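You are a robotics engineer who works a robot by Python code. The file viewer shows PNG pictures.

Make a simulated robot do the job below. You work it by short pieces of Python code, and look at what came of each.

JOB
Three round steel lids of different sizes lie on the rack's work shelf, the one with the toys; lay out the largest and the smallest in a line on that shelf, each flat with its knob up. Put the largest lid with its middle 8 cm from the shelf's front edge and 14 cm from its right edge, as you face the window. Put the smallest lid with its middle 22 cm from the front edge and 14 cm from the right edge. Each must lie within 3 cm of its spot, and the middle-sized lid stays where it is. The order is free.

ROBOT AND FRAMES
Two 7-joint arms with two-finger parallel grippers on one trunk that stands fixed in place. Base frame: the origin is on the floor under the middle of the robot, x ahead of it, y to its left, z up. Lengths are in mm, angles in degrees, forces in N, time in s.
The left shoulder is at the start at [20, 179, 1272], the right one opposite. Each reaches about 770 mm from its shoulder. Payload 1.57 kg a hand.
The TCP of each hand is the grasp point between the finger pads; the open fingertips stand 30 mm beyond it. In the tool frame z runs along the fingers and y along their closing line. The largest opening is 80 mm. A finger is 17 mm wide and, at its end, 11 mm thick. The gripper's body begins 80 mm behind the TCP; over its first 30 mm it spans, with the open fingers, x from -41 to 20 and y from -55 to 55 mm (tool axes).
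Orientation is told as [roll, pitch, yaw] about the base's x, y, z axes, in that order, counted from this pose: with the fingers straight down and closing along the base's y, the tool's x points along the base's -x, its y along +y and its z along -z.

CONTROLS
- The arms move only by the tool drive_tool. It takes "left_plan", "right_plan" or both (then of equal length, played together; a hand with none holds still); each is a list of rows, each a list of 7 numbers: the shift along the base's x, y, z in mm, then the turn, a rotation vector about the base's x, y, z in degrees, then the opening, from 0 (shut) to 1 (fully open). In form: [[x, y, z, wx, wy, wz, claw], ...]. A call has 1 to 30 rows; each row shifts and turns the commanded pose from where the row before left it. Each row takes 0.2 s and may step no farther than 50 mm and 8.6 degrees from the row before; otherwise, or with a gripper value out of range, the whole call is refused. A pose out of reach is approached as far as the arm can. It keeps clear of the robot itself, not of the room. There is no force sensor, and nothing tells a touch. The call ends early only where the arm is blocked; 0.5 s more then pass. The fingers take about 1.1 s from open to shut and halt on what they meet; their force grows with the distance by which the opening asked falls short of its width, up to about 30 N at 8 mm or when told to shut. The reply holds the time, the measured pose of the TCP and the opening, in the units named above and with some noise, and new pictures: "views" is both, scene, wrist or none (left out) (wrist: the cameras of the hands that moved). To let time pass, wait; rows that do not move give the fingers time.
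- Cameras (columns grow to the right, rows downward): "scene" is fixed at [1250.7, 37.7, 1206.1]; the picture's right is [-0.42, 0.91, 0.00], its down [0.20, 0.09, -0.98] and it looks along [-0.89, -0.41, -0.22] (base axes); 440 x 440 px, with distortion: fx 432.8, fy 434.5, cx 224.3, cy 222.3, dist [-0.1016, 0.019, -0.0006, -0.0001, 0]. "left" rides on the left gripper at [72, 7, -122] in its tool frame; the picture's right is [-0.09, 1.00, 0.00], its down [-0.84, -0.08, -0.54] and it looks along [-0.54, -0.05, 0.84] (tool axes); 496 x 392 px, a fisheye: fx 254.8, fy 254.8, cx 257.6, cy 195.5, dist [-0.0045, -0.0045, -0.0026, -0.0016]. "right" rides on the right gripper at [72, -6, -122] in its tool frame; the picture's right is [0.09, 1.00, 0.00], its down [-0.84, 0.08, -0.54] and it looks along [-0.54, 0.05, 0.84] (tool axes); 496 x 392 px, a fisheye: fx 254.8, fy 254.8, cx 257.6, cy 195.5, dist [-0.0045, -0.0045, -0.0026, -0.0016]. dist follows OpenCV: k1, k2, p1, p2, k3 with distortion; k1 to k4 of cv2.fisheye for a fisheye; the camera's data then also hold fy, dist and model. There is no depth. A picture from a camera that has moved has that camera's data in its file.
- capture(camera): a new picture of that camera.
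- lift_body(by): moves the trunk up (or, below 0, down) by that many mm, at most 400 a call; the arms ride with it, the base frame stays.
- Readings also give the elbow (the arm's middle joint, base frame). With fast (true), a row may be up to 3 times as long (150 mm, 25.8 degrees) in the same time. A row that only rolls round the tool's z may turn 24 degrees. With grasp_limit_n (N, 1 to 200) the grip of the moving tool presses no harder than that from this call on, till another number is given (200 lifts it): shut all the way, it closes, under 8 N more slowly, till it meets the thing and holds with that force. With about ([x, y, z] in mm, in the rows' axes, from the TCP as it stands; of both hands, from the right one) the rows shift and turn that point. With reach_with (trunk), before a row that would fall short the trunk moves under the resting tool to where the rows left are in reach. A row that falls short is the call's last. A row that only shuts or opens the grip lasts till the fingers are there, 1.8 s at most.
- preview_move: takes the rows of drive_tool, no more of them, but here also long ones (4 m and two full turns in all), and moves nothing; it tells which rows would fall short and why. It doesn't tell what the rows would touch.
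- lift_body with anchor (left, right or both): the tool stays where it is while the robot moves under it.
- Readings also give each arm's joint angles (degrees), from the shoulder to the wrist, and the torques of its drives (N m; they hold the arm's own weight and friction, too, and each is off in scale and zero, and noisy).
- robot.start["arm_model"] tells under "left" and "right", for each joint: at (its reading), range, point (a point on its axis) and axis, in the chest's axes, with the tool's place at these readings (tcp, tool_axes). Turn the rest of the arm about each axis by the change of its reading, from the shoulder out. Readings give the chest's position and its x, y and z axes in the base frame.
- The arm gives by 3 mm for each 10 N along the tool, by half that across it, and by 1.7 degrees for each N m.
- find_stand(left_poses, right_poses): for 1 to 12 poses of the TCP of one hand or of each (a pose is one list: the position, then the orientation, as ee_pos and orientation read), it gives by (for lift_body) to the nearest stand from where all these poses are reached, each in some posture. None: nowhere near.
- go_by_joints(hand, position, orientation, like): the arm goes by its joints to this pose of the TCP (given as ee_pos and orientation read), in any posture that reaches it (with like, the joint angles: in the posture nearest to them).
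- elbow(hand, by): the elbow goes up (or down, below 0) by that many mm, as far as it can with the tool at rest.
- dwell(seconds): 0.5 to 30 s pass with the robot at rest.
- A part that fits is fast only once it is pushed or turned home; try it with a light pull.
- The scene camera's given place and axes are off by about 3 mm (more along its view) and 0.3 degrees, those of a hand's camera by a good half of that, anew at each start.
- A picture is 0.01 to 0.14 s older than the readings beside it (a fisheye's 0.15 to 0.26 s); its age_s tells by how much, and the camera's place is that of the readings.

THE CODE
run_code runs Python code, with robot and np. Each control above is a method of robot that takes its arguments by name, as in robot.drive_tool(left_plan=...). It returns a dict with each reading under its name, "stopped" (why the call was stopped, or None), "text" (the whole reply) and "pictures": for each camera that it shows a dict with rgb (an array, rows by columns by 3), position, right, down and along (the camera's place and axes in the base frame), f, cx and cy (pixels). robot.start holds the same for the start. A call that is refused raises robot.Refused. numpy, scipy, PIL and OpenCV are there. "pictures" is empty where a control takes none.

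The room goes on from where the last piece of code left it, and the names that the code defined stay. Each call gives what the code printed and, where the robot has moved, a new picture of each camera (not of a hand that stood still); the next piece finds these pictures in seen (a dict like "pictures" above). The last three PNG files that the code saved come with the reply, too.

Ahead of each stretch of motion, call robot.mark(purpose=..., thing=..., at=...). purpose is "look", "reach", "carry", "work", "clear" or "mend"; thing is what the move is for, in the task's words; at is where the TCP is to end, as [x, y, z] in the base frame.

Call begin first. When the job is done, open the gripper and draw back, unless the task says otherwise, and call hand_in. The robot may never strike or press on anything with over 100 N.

Request:
begin()

```text
The code runs in /workdir/runs/start0.
time: 0.0
left_ee_pos: [471.7, -23.4, 1125.3]
left_orientation: [0.1, 0.0, 0.1]
left_grip_width: 80.1
left_joint angles: [79.1, 2.1, -56.0, 66.9, 64.7, -115.2, 55.8]
left_joint torques: [13.02, -0.8, 5.07, 2.75, 0.02, -0.24, -0.09]
left_elbow: [310.8, 167.8, 1229.5]
right_ee_pos: [265.3, -299.7, 1184.9]
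right_orientation: [0.0, 0.0, 0.1]
right_grip_width: 80.1
right_joint angles: [4.7, 111.5, 11.3, 127.3, 116.7, -89.3, 38.4]
right_joint torques: [2.93, 12.01, 3.88, -3.75, 0.07, 0.03, -0.02]
right_elbow: [37.2, -449.5, 1387.3]
trunk travel left (down, up): [-325.0, 245.0]
chest position: [0.5, -1.2, 1272.5]
chest axes: [[1.0, 0.0002, 0.0], [-0.0002, 1.0, 0.0], [0.0, 0.0, 1.0]]
at 0 s; pictures: scene, right, left
```

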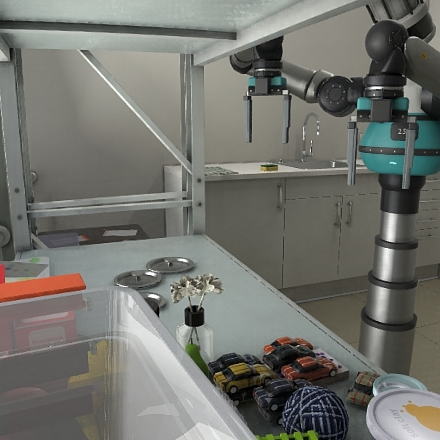

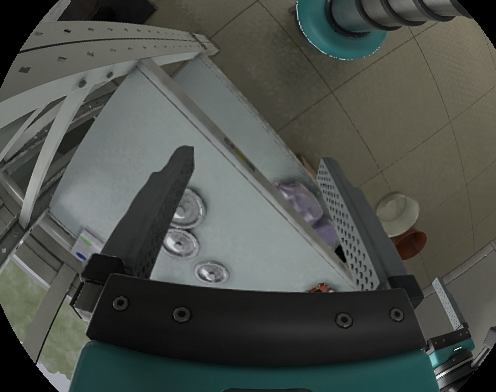

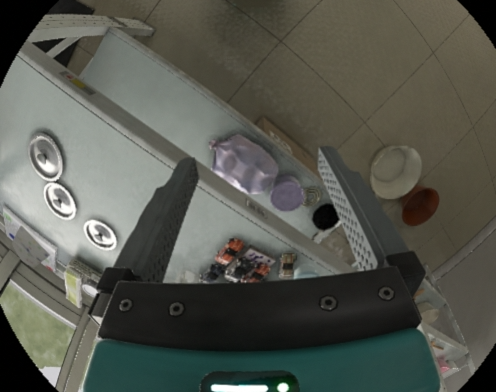

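```python
from PIL import Image
import cv2
P=robot.start['pictures']
for k,v in P.items():
    print(k,{a:b for a,b in v.items() if a!='rgb'})
    Image.fromarray(v['rgb']).resize((v['rgb'].shape[1]*3,v['rgb'].shape[0]*3),Image.BICUBIC).save(k+'0.png')
print({k:v for k,v in robot.start.items() if k not in('pictures',)})
```

```text
scene {'position': array([1250.7,   37.7, 1206.1]), 'right': array([-0.4178,  0.9085,  0.    ]), 'down': array([ 0.2   ,  0.092 , -0.9755]), 'along': array([-0.8863, -0.4075, -0.2201]), 'f': 432.8, 'cx': 224.3, 'cy': 222.3, 'fy': 434.5, 'dist': array([-1.016e-01,  1.900e-02, -6.000e-04, -1.000e-04,  0.000e+00]), 'model': 'radial', 'age_s': 0.111}
right {'position': array([ 192.8, -306.8, 1308.3]), 'right': array([-9.270e-02,  9.957e-01, -8.000e-04]), 'down': array([0.8366, 0.0783, 0.5422]), 'along': array([ 0.5399,  0.0496, -0.8402]), 'f': 254.8, 'cx': 257.6, 'cy': 195.5, 'fy': 254.8, 'dist': array([-0.0045, -0.0045, -0.0026, -0.0016]), 'model': 'fisheye', 'age_s': 0.213}
left {'position': array([ 399.4,  -18.7, 1246.3]), 'right': array([ 9.040e-02,  9.959e-01, -6.000e-04]), 'down': array([ 0.8376, -0.0758,  0.5409]), 'along': array([ 0.5386, -0.0494, -0.8411]), 'f': 254.8, 'cx': 257.6, 'cy': 195.5, 'fy': 254.8, 'dist': array([-0.0045, -0.0045, -0.0026, -0.0016]), 'model': 'fisheye', 'age_s': 0.233}
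{'stopped': None, 'text': 'time: 0.0\nleft_ee_pos: [471.7, -23.4, 1125.3]\nleft_orientation: [0.1, 0.0, 0.1]\nleft_grip_width: 80.1\nleft_joint angles: [79.1, 2.1, -56.0, 66.9, 64.7, -115.2, 55.8]\nleft_joint torques: [13.02, -0.8, 5.07, 2.75, 0.02, -0.24, -0.09]\nleft_elbow: [310.8, 167.8, 1229.5]\nright_ee_pos: [265.3, -299.7, 1184.9]\nright_orientation: [0.0, 0.0, 0.1]\nright_grip_width: 80.1\nright_joint angles: [4.7, 111.5, 11.3, 127.3, 116.7, -89.3, 38.4]\nright_joint torques: [2.93, 12.01, 3.88, -3.75, 0.07, 0.03, -0.02]\nright_elbow: [37.2, -449.5, 1387.3]\ntrunk travel left (down, up): [-325.0, 245.0]\nchest position: [0.5, -1.2, 1272.5]\nchest axes: [[1.0, 0.0002, 0.0], [-0.0002, 1.0, 0.0], [0.0, 0.0, 1.0]]', 'time': 0.0, 'left_ee_pos': [471.7, -23.4, 1125.3], 'left_orientation': [0.1, 0.0, 0.1], 'left_grip_width': 80.1, 'left_joint angles': [79.1, 2.1, -56.0, 66.9, 64.7, -115.2, 55.8], 'left_joint torques': [13.02, -0.8, 5.07, 2.75, 0.02, -0.24, -0.09], 'left_elbow': [310.8, 167.8, 1229.5], 'right_ee_pos': [265.3, -299.7, 1184.9], 'right_orientation': [0.0, 0.0, 0.1], 'right_grip_width': 80.1, 'right_joint angles': [4.7, 111.5, 11.3, 127.3, 116.7, -89.3, 38.4], 'right_joint torques': [2.93, 12.01, 3.88, -3.75, 0.07, 0.03, -0.02], 'right_elbow': [37.2, -449.5, 1387.3], 'trunk travel left (down, up)': [-325.0, 245.0], 'chest position': [0.5, -1.2, 1272.5], 'chest axes': [[1.0, 0.0002, 0.0], [-0.0002, 1.0, 0.0], [0.0, 0.0, 1.0]], 'arm_model': {'left': {'at': [79.1, 2.14, -56.05, 66.87, 64.72, -115.17, 55.76], 'range': [[-66.0, 170.0], [-23.0, 147.0], [-147.0, 147.0], [2.0, 144.0], [-164.0, 164.0], [-115.0, 115.0], [-172.0, 172.0]], 'point': [[20.0, 113.2, 0.0], [20.0, 179.2, 0.0], [105.7, 182.5, -16.5], [309.6, 166.6, -39.7], [377.6, 112.5, -14.1], [470.9, -24.1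, 63.6], [470.8, -24.1, 8.6]], 'axis': [[0.0, -1.0, 0.0], [0.189, 0.0, 0.982], [-0.9813, -0.0373, 0.1889], [-0.1363, -0.5581, -0.8185], [-0.5105, 0.7476, -0.4247], [-0.8259, -0.5638, 0.0003], [0.0006, -0.0003, 1.0]], 'slides': [False, False, False, False, False, False, False], 'tcp': [470.7, -24.1, -146.4], 'tool_axes': [[-1.0, -0.0015, 0.0006], [-0.0015, 1.0, 0.0003], [-0.0006, 0.0003, -1.0]]}, 'right': {'at': [4.74, 111.54, 11.28, 127.27, 116.73, -89.28, 38.4], 'range': [[-66.0, 170.0], [-23.0, 147.0], [-147.0, 147.0], [2.0, 144.0], [-164.0, 164.0], [-115.0, 115.0], [-172.0, 172.0]], 'point': [[20.0, -113.2, 0.0], [20.0, -179.2, 0.0], [17.3, -260.5, 32.0], [38.4, -448.1, 114.0], [121.7, -414.4, 125.6], [265.0, -301.0, 123.3], [265.0, -301.0, 68.3]], 'axis': [[0.0, -1.0, 0.0], [-0.9966, 0.0, -0.0827], [-0.0303, -0.9302, 0.3658], [-0.2704, 0.36, 0.8929], [0.7842, 0.6204, -0.0127], [0.6205, -0.7842, 0.0004], [0.0001, -0.0004, -1.0]], 'slides': [False, False, False, False, False, False, False], 'tcp': [265.0, -301.1, -86.7], 'tool_axes': [[-1.0, 0.0009, -0.0001], [0.0009, 1.0, -0.0004], [0.0001, -0.0004, -1.0]]}}}
at 0 s; pictures: scene0.png, right0.png, left0.png
```

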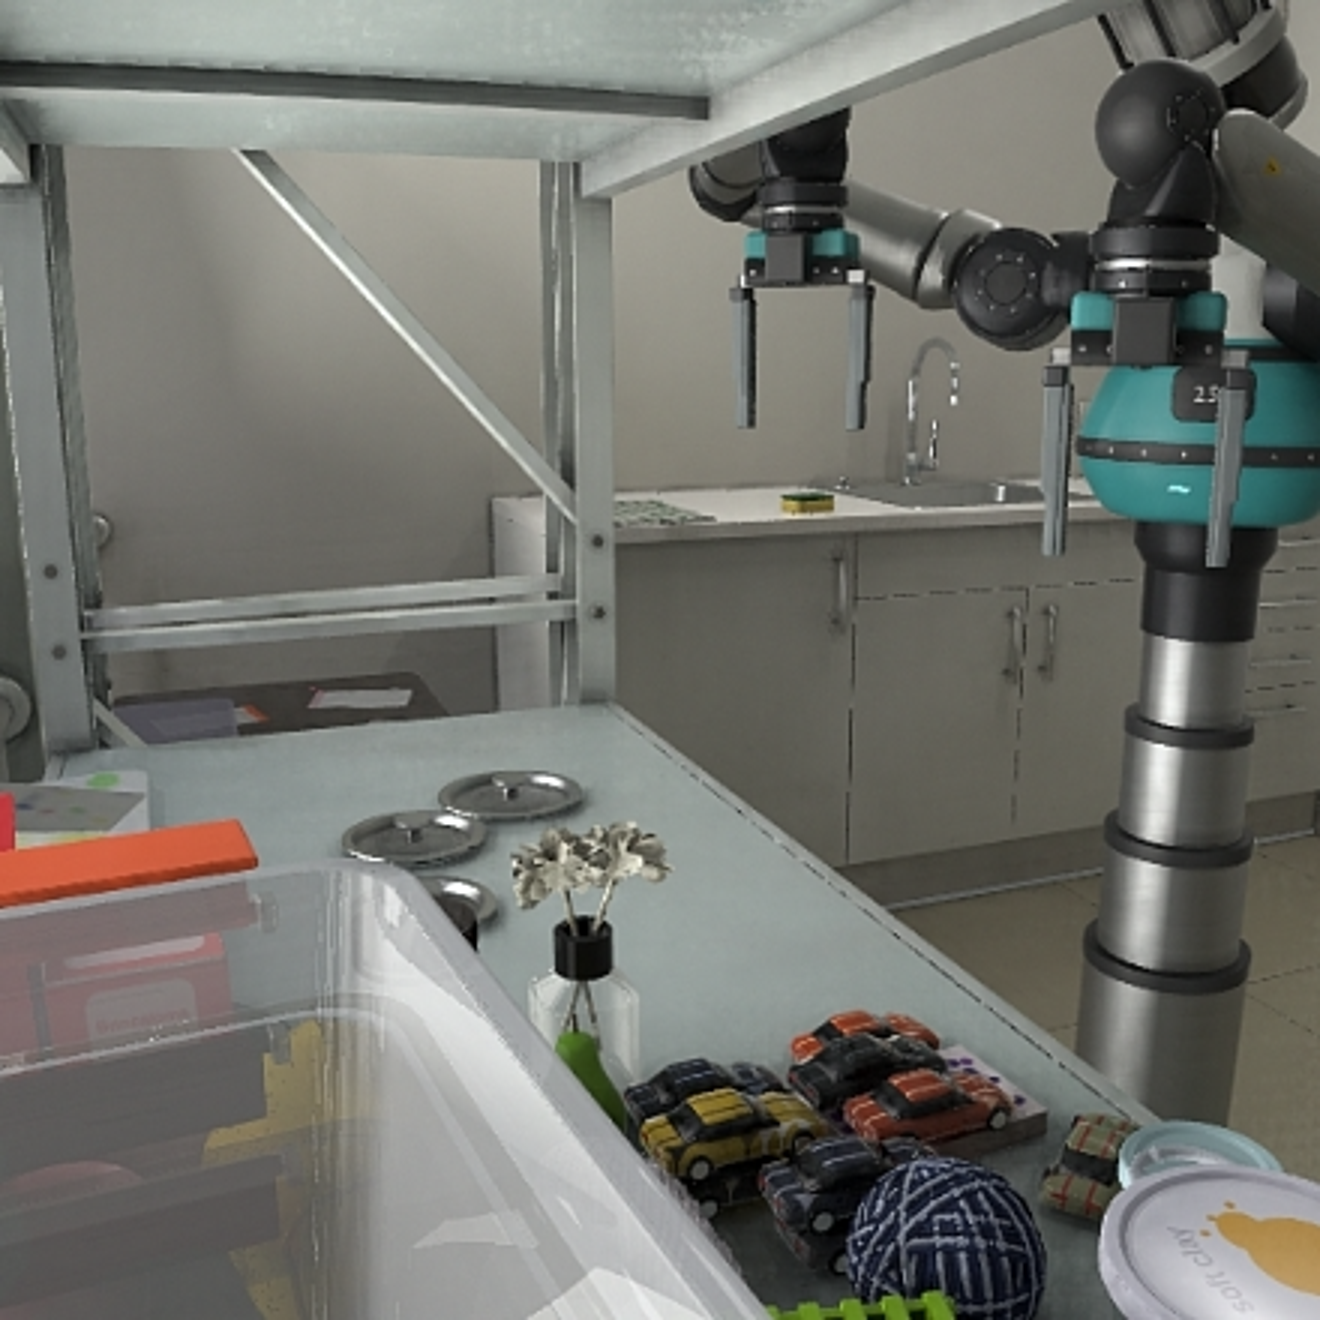

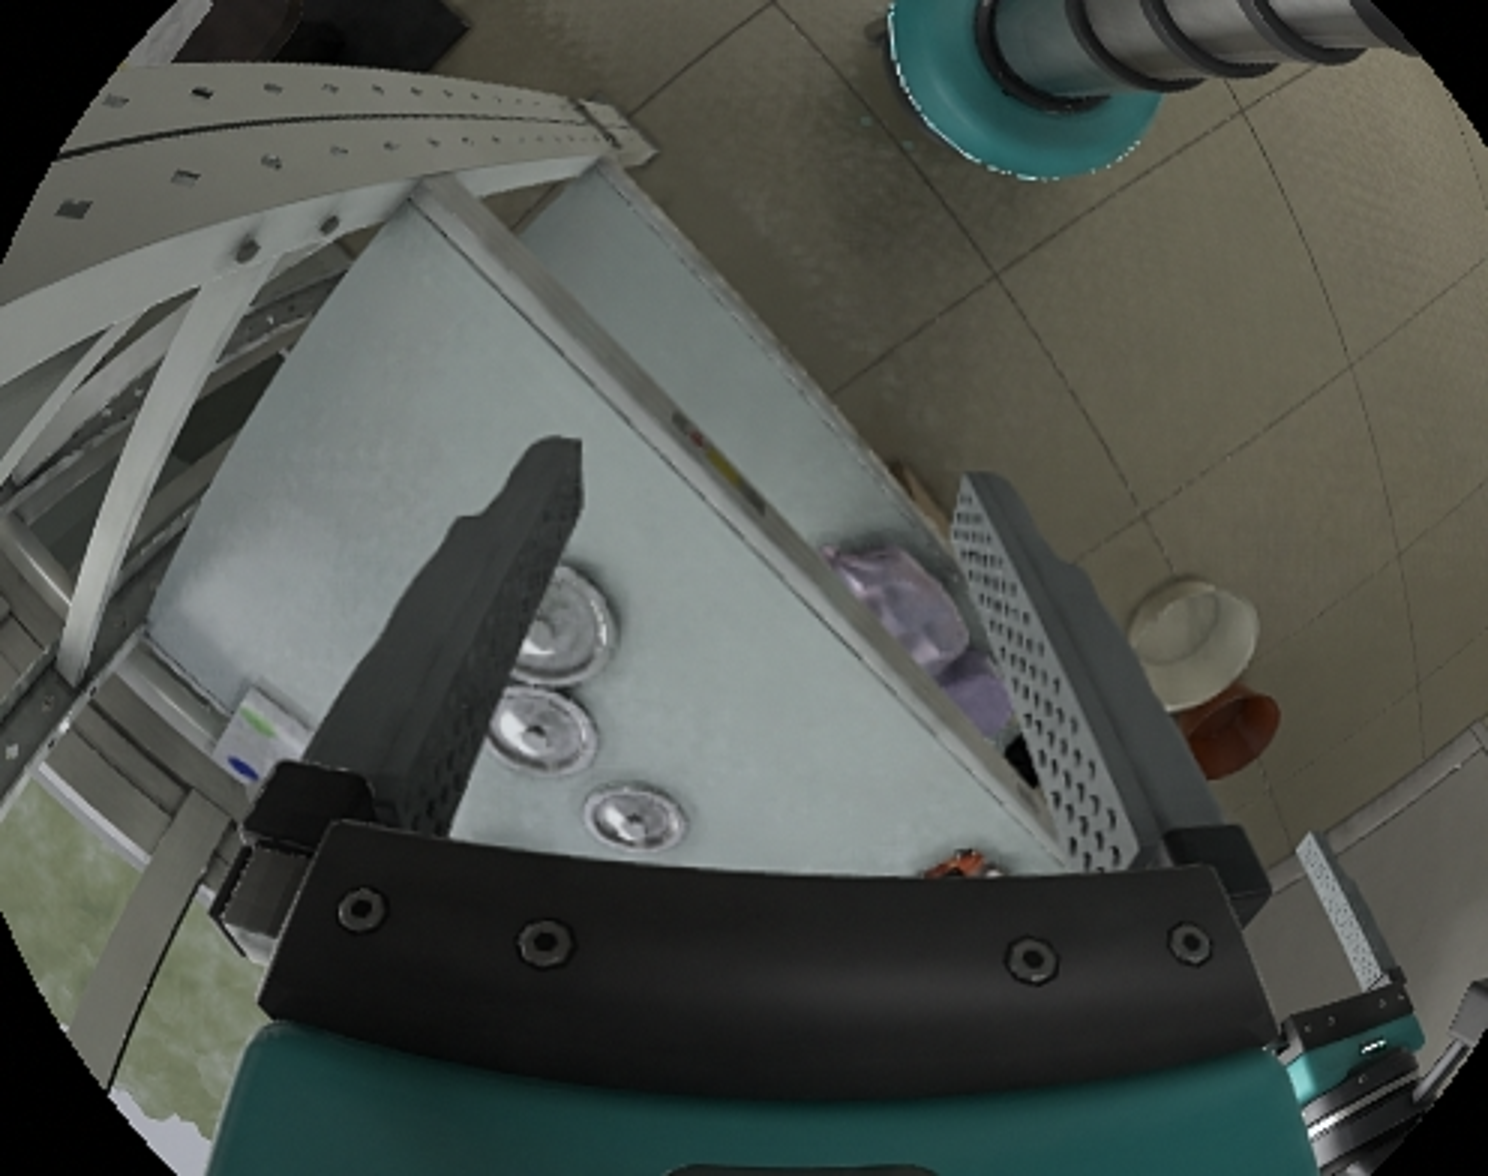

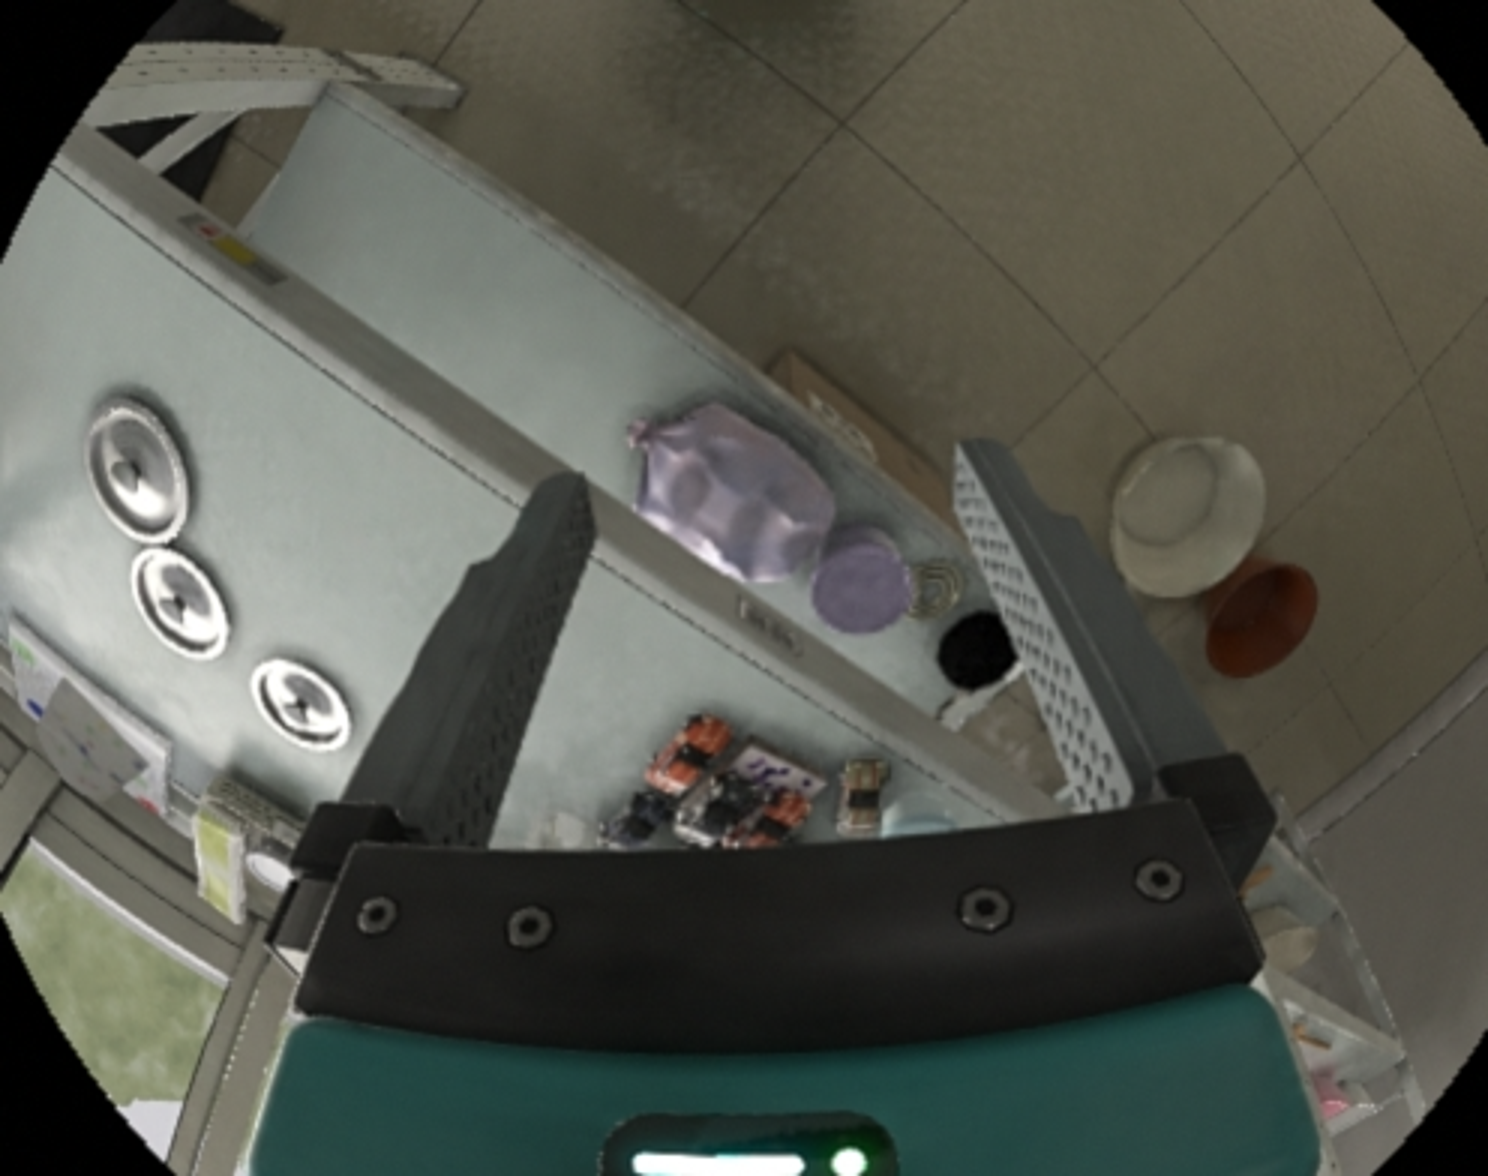

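```python
def camR(c): return np.array([c['right'],c['down'],c['along']],float)
def camK(c): return np.array([[c['f'],0,c['cx']],[0,c.get('fy',c['f']),c['cy']],[0,0,1.]])
def ray(c,u,v):
    p=np.array([[[u,v]]],float)
    if c['model']=='fisheye':
        x=(u-c['cx'])/c['f']; y=(v-c['cy'])/c['fy']; rd=np.hypot(x,y); k=c['dist']; th=rd
        for i in range(30):
            th=th-(th*(1+k[0]*th**2+k[1]*th**4+k[2]*th**6+k[3]*th**8)-rd)/(1+3*k[0]*th**2+5*k[1]*th**4+7*k[2]*th**6+9*k[3]*th**8)
        d=np.array([x/rd*np.sin(th),y/rd*np.sin(th),np.cos(th)])
    else:
        q=cv2.undistortPoints(p,camK(c),np.array(c['dist']))[0,0]; d=np.array([q[0],q[1],1.])
    d=camR(c).T@d
    return np.array(c['position'],float),d/np.linalg.norm(d)
def proj(c,X):
    X=np.atleast_2d(np.array(X,float)); q=(X-c['position'])@camR(c).T
    if c['model']=='fisheye':
        r=np.hypot(q[:,0],q[:,1]); th=np.arctan2(r,q[:,2]); k=c['dist']
        rd=th*(1+k[0]*th**2+k[1]*th**4+k[2]*th**6+k[3]*th**8)
        return np.c_[c['cx']+c['f']*rd*q[:,0]/r,c['cy']+c['fy']*rd*q[:,1]/r]
    return cv2.projectPoints(q,np.zeros(3),np.zeros(3),camK(c),np.array(c['dist']))[0][:,0]
def tri(obs):
    A=np.zeros((3,3));b=np.zeros(3);rs=[ray(*o) for o in obs]
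    for o,d in rs:
        M=np.eye(3)-np.outer(d,d);A+=M;b+=M@o
    X=np.linalg.solve(A,b)
    return X,[round(float(np.linalg.norm(np.cross(X-o,d))),1) for o,d in rs]
def onz(c,u,v,z):
    o,d=ray(c,u,v); return o+d*(z-o[2])/d[2]
def crop(c,box,s,name,pts=None):
    x0,y0,x1,y1=box
    im=cv2.resize(c['rgb'][y0:y1,x0:x1],None,fx=s,fy=s,interpolation=cv2.INTER_CUBIC)
    for x in range((x0+9)//10*10,x1,10):
        X=int((x-x0+.5)*s); cv2.line(im,(X,0),(X,8),(255,255,0),1); cv2.putText(im,str(x),(X-12,20),0,.38,(255,255,0),1)
    for y in range((y0+9)//10*10,y1,10):
        Y=int((y-y0+.5)*s); cv2.line(im,(0,Y),(8,Y),(255,255,0),1); cv2.putText(im,str(y),(10,Y+4),0,.38,(255,255,0),1)
    if pts is not None:
        for p in pts: cv2.circle(im,(int((p[0]-x0+.5)*s),int((p[1]-y0+.5)*s)),2,(255,0,0),-1)
    Image.fromarray(im).save(name)
S,R0,L0=P['scene'],P['right'],P['left']
s3=lambda u,v:((u+.5)/3-.5,(v+.5)/3-.5)
print('A knob',tri([(S,*s3(507,779)),(R0,*s3(540,632)),(L0,*s3(123,472))]))
print('B knob',tri([(S,*s3(410,820)),(R0,*s3(535,735)),(L0,*s3(174,606))]))
print('C knob',tri([(R0,*s3(637,823)),(L0,*s3(297,710))]))
print('corner',tri([(S,*s3(610,703)),(R0,*s3(412,197))]))
crop(S,(100,220,220,320),10,'a.png')
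crop(L0,(15,120,135,260),8,'b.png')
crop(R0,(150,175,240,295),10,'c.png')
```

```text
A knob (array([ 491.40515177, -436.21371579,  919.84332422]), [7.7, 3.8, 4.8])
B knob (array([ 591.78779982, -449.36739153,  916.96617193]), [8.4, 3.0, 5.5])
C knob (array([ 681.27887233, -372.67836415,  915.23491088]), [0.1, 0.1])
corner (array([ 219.29602623, -500.33369672,  910.35454218]), [1.1, 1.1])
at 0 s; pictures: a.png, b.png, c.png
```

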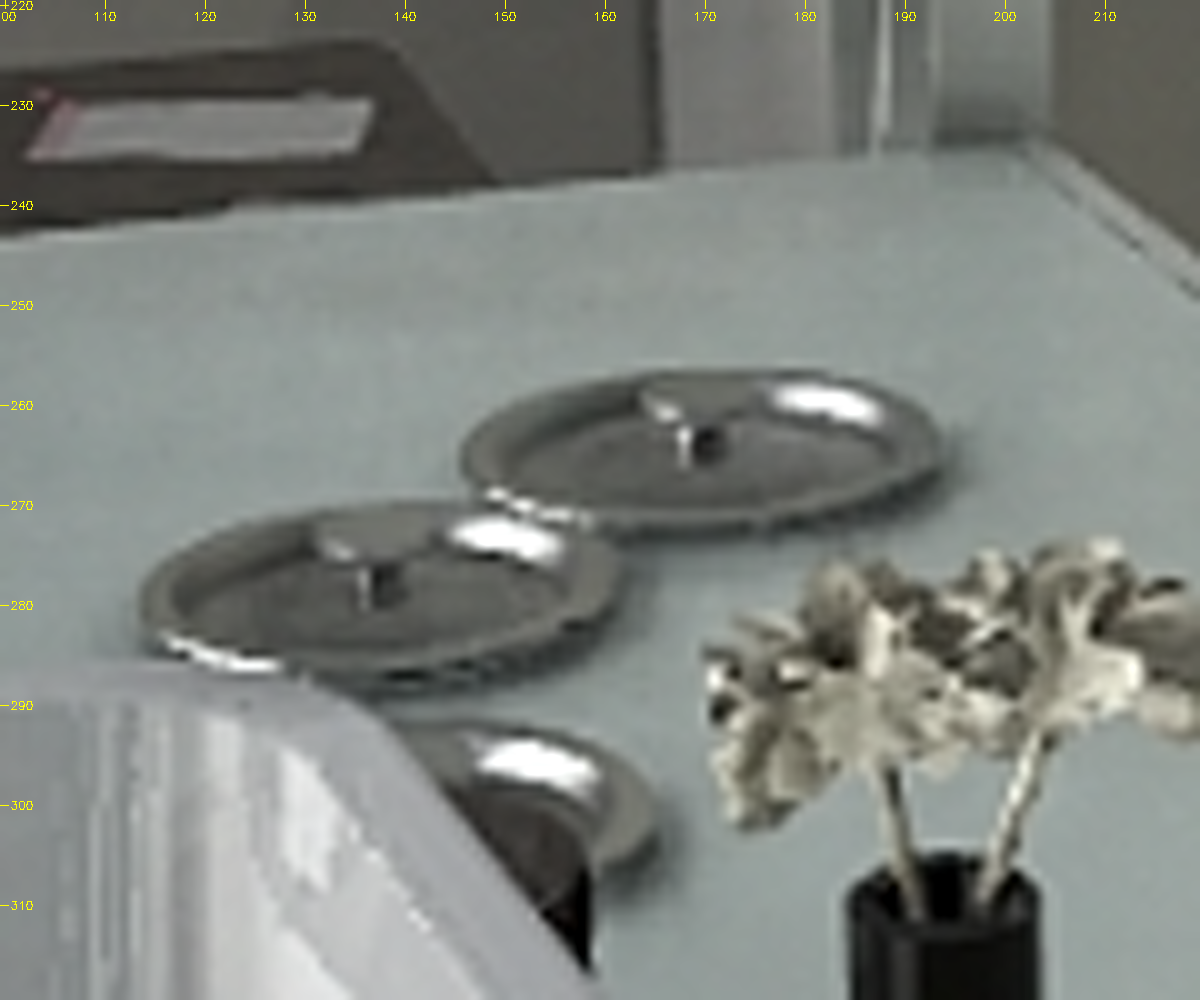

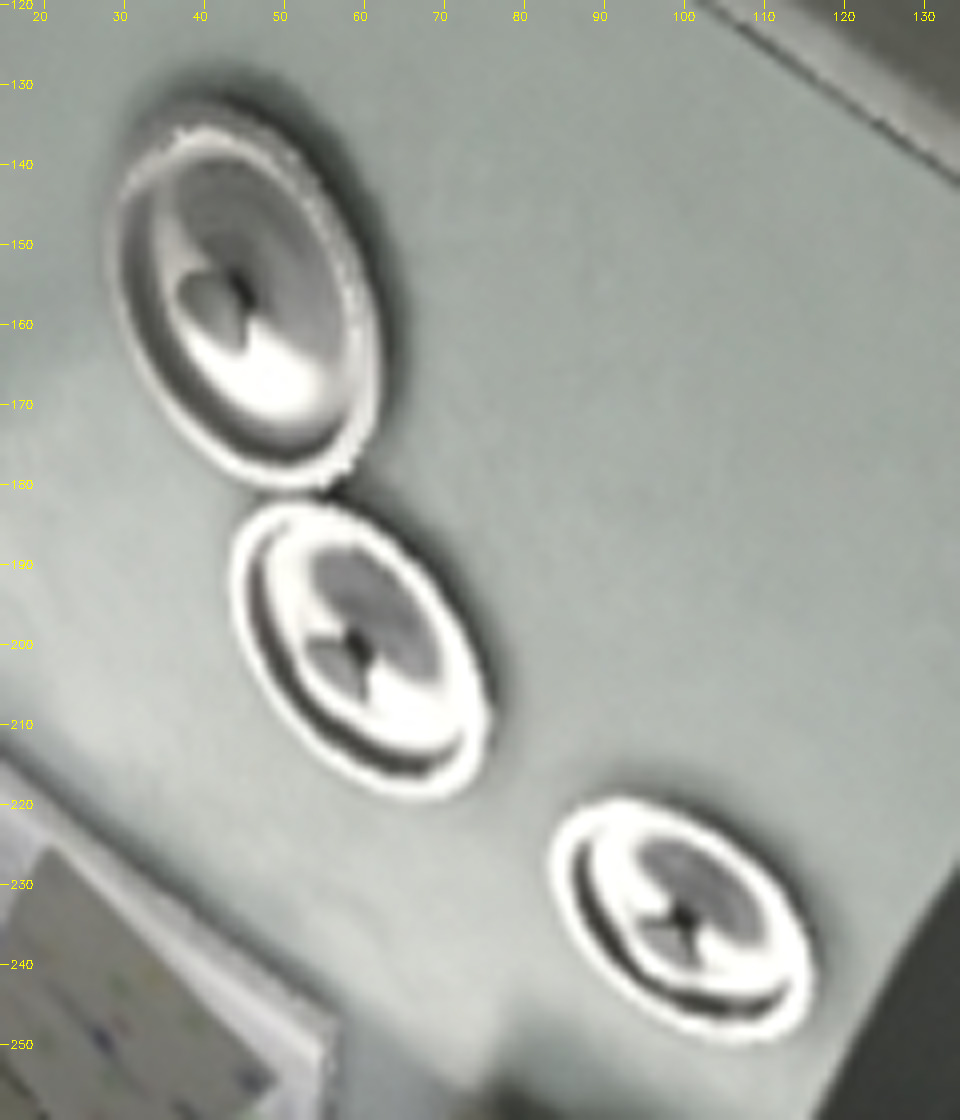

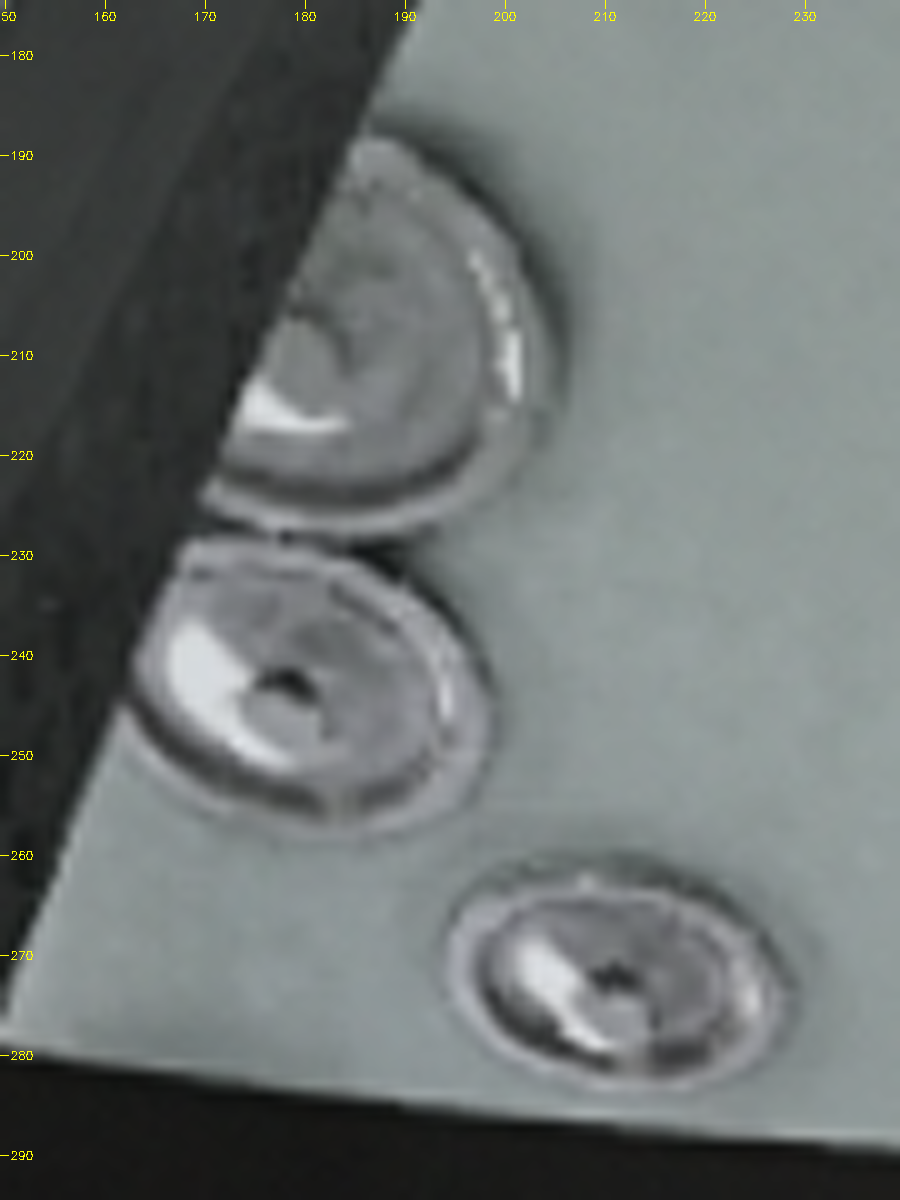

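```python
from scipy.optimize import least_squares
def cp(pts,box,s): return [((x)/s+box[0]-.5,(y)/s+box[1]-.5) for x,y in pts]
bs,bl,br=(100,220),(15,120),(150,175)
rims={'A':[(S,cp([(461,458),(951,445),(750,369),(680,533),(550,396),(880,385),(860,508),(520,508)],bs,10)),
           (L0,cp([(200,98),(108,240),(300,487),(383,350),(160,400),(320,185),(355,465),(130,140)],bl,8)),
           (R0,cp([(375,137),(500,235),(555,380),(480,495),(330,535),(210,508)],br,10))],
      'B':[(S,cp([(138,605),(624,575),(400,501),(370,680),(220,535),(560,630)],bs,10)),
           (L0,cp([(290,500),(231,575),(415,800),(490,710),(290,720),(430,580)],bl,8)),
           (R0,cp([(250,538),(400,568),(493,710),(340,838),(160,765)],br,10))],
      'C':[(S,cp([(450,720),(570,735),(657,815),(610,873)],bs,10)),
           (L0,cp([(620,799),(549,865),(745,1040),(814,970),(610,985),(760,860)],bl,8)),
           (R0,cp([(445,960),(580,865),(785,1000),(640,1092),(500,1050),(730,905)],br,10))]}
def fitcirc(obs,x0):
    t=np.linspace(0,2*np.pi,1440)
    def f(x):
        C=np.c_[x[0]+x[3]*np.cos(t),x[1]+x[3]*np.sin(t),x[2]+0*t]; r=[]
        for c,pts in obs:
            q=proj(c,C).astype(np.float32)
            for p in pts: r.append(cv2.pointPolygonTest(q.reshape(-1,1,2),(float(p[0]),float(p[1])),True))
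        return np.array(r)
    s=least_squares(f,x0,diff_step=None,x_scale=1,jac=lambda x:np.array([(f(x+.1*e)-f(x-.1*e))/.2 for e in np.eye(4)]).T)
    return s.x,s.fun
for k,x0 in zip('ABC',[(491,-436,910,50),(591,-449,910,45),(681,-372,910,40)]):
    x,r=fitcirc(rims[k],np.array(x0,float)); print(k,x.round(1),r.round(1))
# top-down mosaics at z=905
def ortho(c,z,x0=100,x1=1100,y0=-1000,y1=300,s=1.):
    xs=np.arange(x1,x0,-1/s); ys=np.arange(y1,y0,-1/s)
    Y,X=np.meshgrid(ys,xs); Q=np.c_[X.ravel(),Y.ravel(),np.full(X.size,z)]
    q=proj(c,Q).reshape(*X.shape,2).astype(np.float32)
    im=cv2.remap(c['rgb'],q[...,0],q[...,1],cv2.INTER_CUBIC)
    im[(((Q-c['position'])@c['along'])<=0.3*np.linalg.norm(Q-c['position'],axis=1)).reshape(X.shape)]=0
    for x in range(int(np.ceil(x0/100)*100),x1,100):
        r=int((x1-x)*s); cv2.line(im,(0,r),(12,r),(255,255,0),1); cv2.putText(im,str(x),(14,r+4),0,.4,(255,255,0),1)
    for y in range(int(np.ceil(y0/100)*100),y1,100):
        r=int((y1-y)*s); cv2.line(im,(r,0),(r,12),(255,255,0),1); cv2.putText(im,str(y),(r-14,24),0,.4,(255,255,0),1)
    return im
for n,c in (('a',S),('b',L0),('c',R0)):
    Image.fromarray(ortho(c,905)).save(n+'.png')
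```

```text
A [ 492.7 -434.9  911.6   52. ] [-2.2  1.2 -1.6  0.6 -1.7 -1.3  1.2  0.2 -0.7  1.9  0.9 -1.3  1.5 -1.1
 -0.7  1.3 -0.2  0.3 -0.1  0.8  0.5 -0.1]
B [ 592.5 -448.7  911.2   47.5] [-1.7  1.4 -1.6  0.4 -1.8  2.1  0.1  1.6  0.8 -1.2  1.5 -1.2  0.6 -1.4
 -0.5  0.1  1. ]
C [ 682.  -376.6  911.4   41.6] [-1.  -0.2  2.5  0.9 -0.2  1.   0.3 -1.1  0.3 -1.8  0.1 -0.6 -0.5 -0.5
 -0.5 -1. ]
at 0 s; pictures: a.png, b.png, c.png
```

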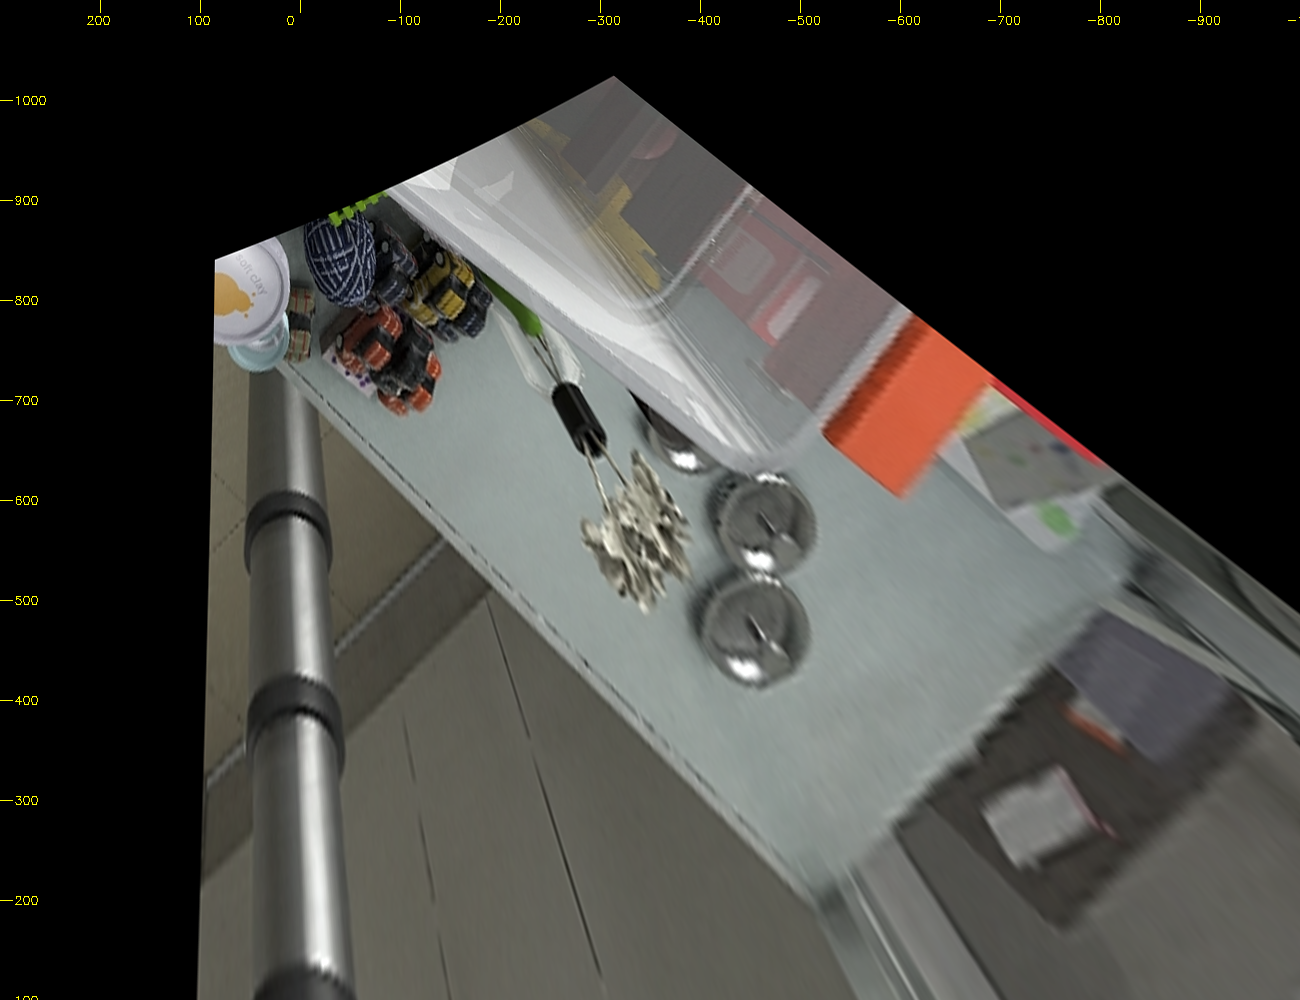

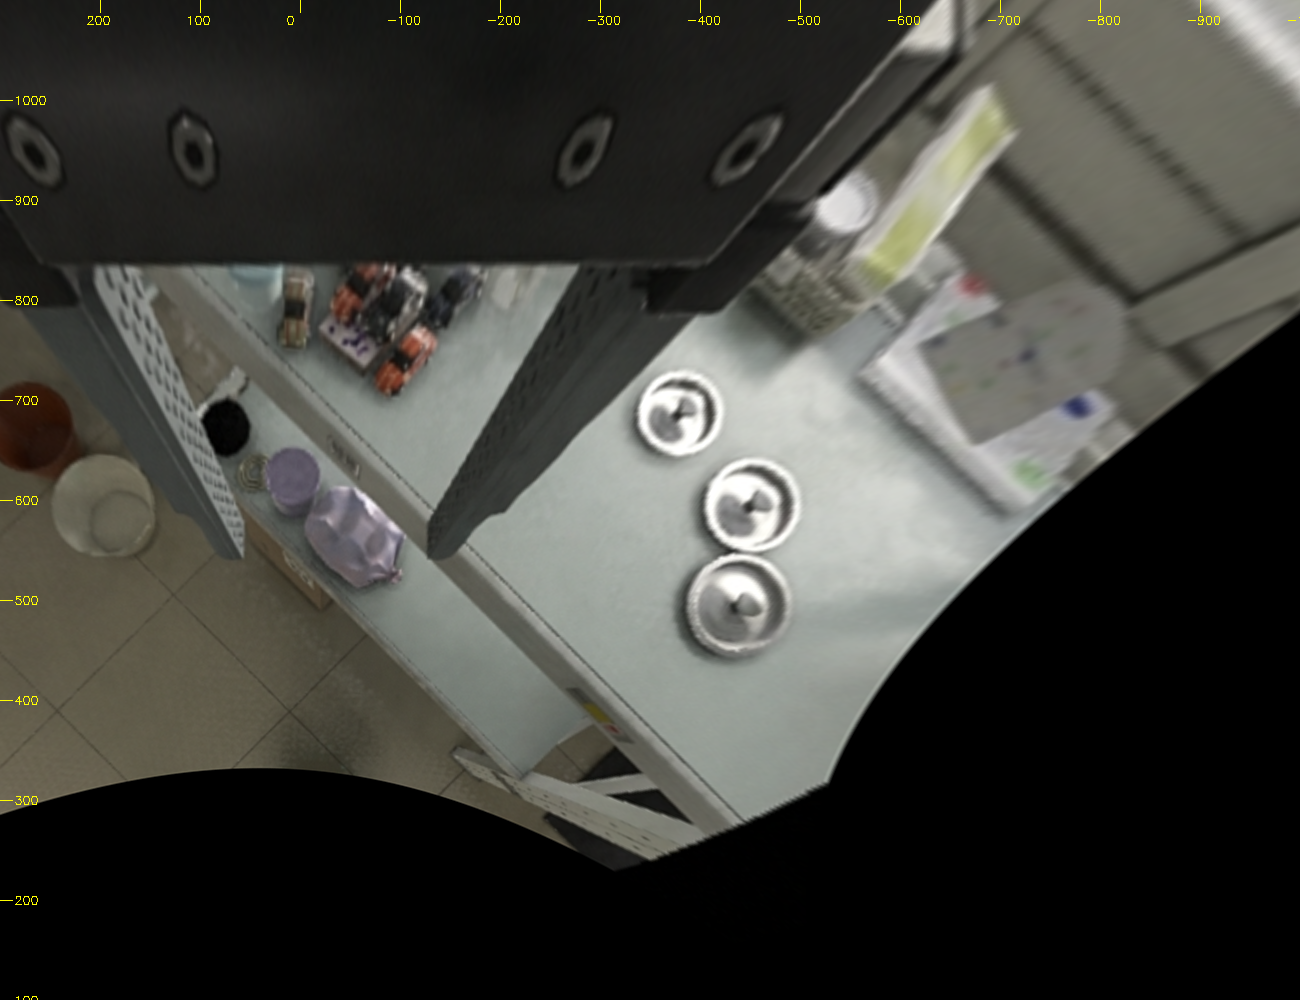

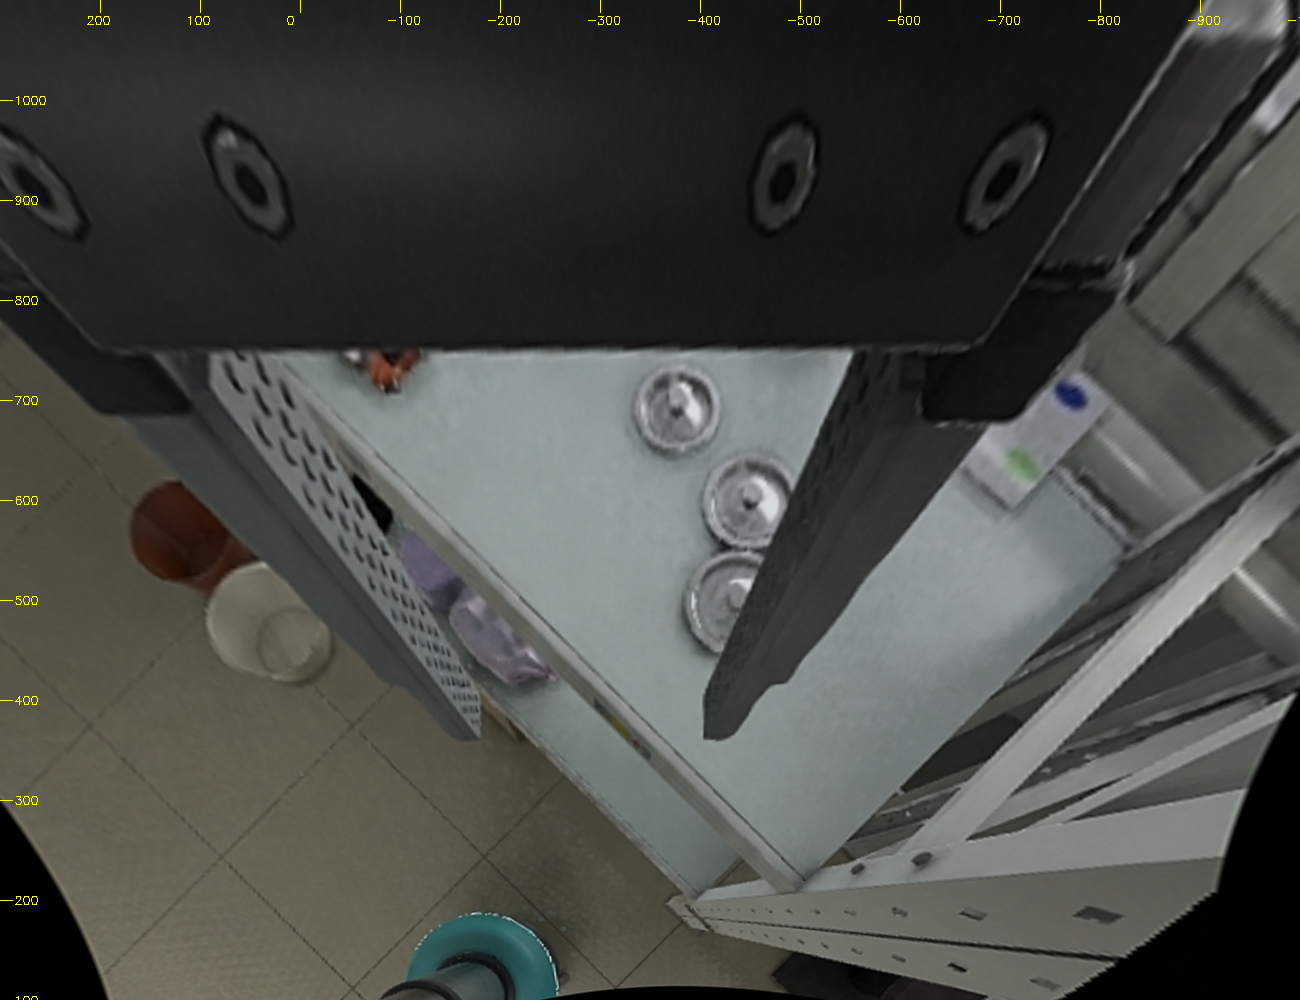

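```python
def avg(cam,n=6):
    cs=[robot.capture(camera=cam)['pictures'][cam] for i in range(n)]
    c=dict(cs[-1]); c['rgb']=np.mean([k['rgb'] for k in cs],0).round().astype(np.uint8)
    for a in ('position','right','down','along'): c[a]=np.mean([k[a] for k in cs],0)
    return c
S1,R1,L1=avg('scene'),avg('right'),avg('left')
print(R1['position'],R1['along'],L1['position'],L1['along'],S1['position'])
crop(S1,(0,0,260,290),5,'a.png')
crop(R1,(0,0,260,240),5,'b.png')
crop(S1,(105,245,205,310),12,'c.png')
```

```text
[ 192.8 -306.8 1308.3] [ 0.5399  0.0496 -0.8402] [ 399.4  -18.7 1246.3] [ 0.5386 -0.0494 -0.8411] [1250.7   37.7 1206.1]
at 0 s; pictures: a.png, b.png, c.png
```

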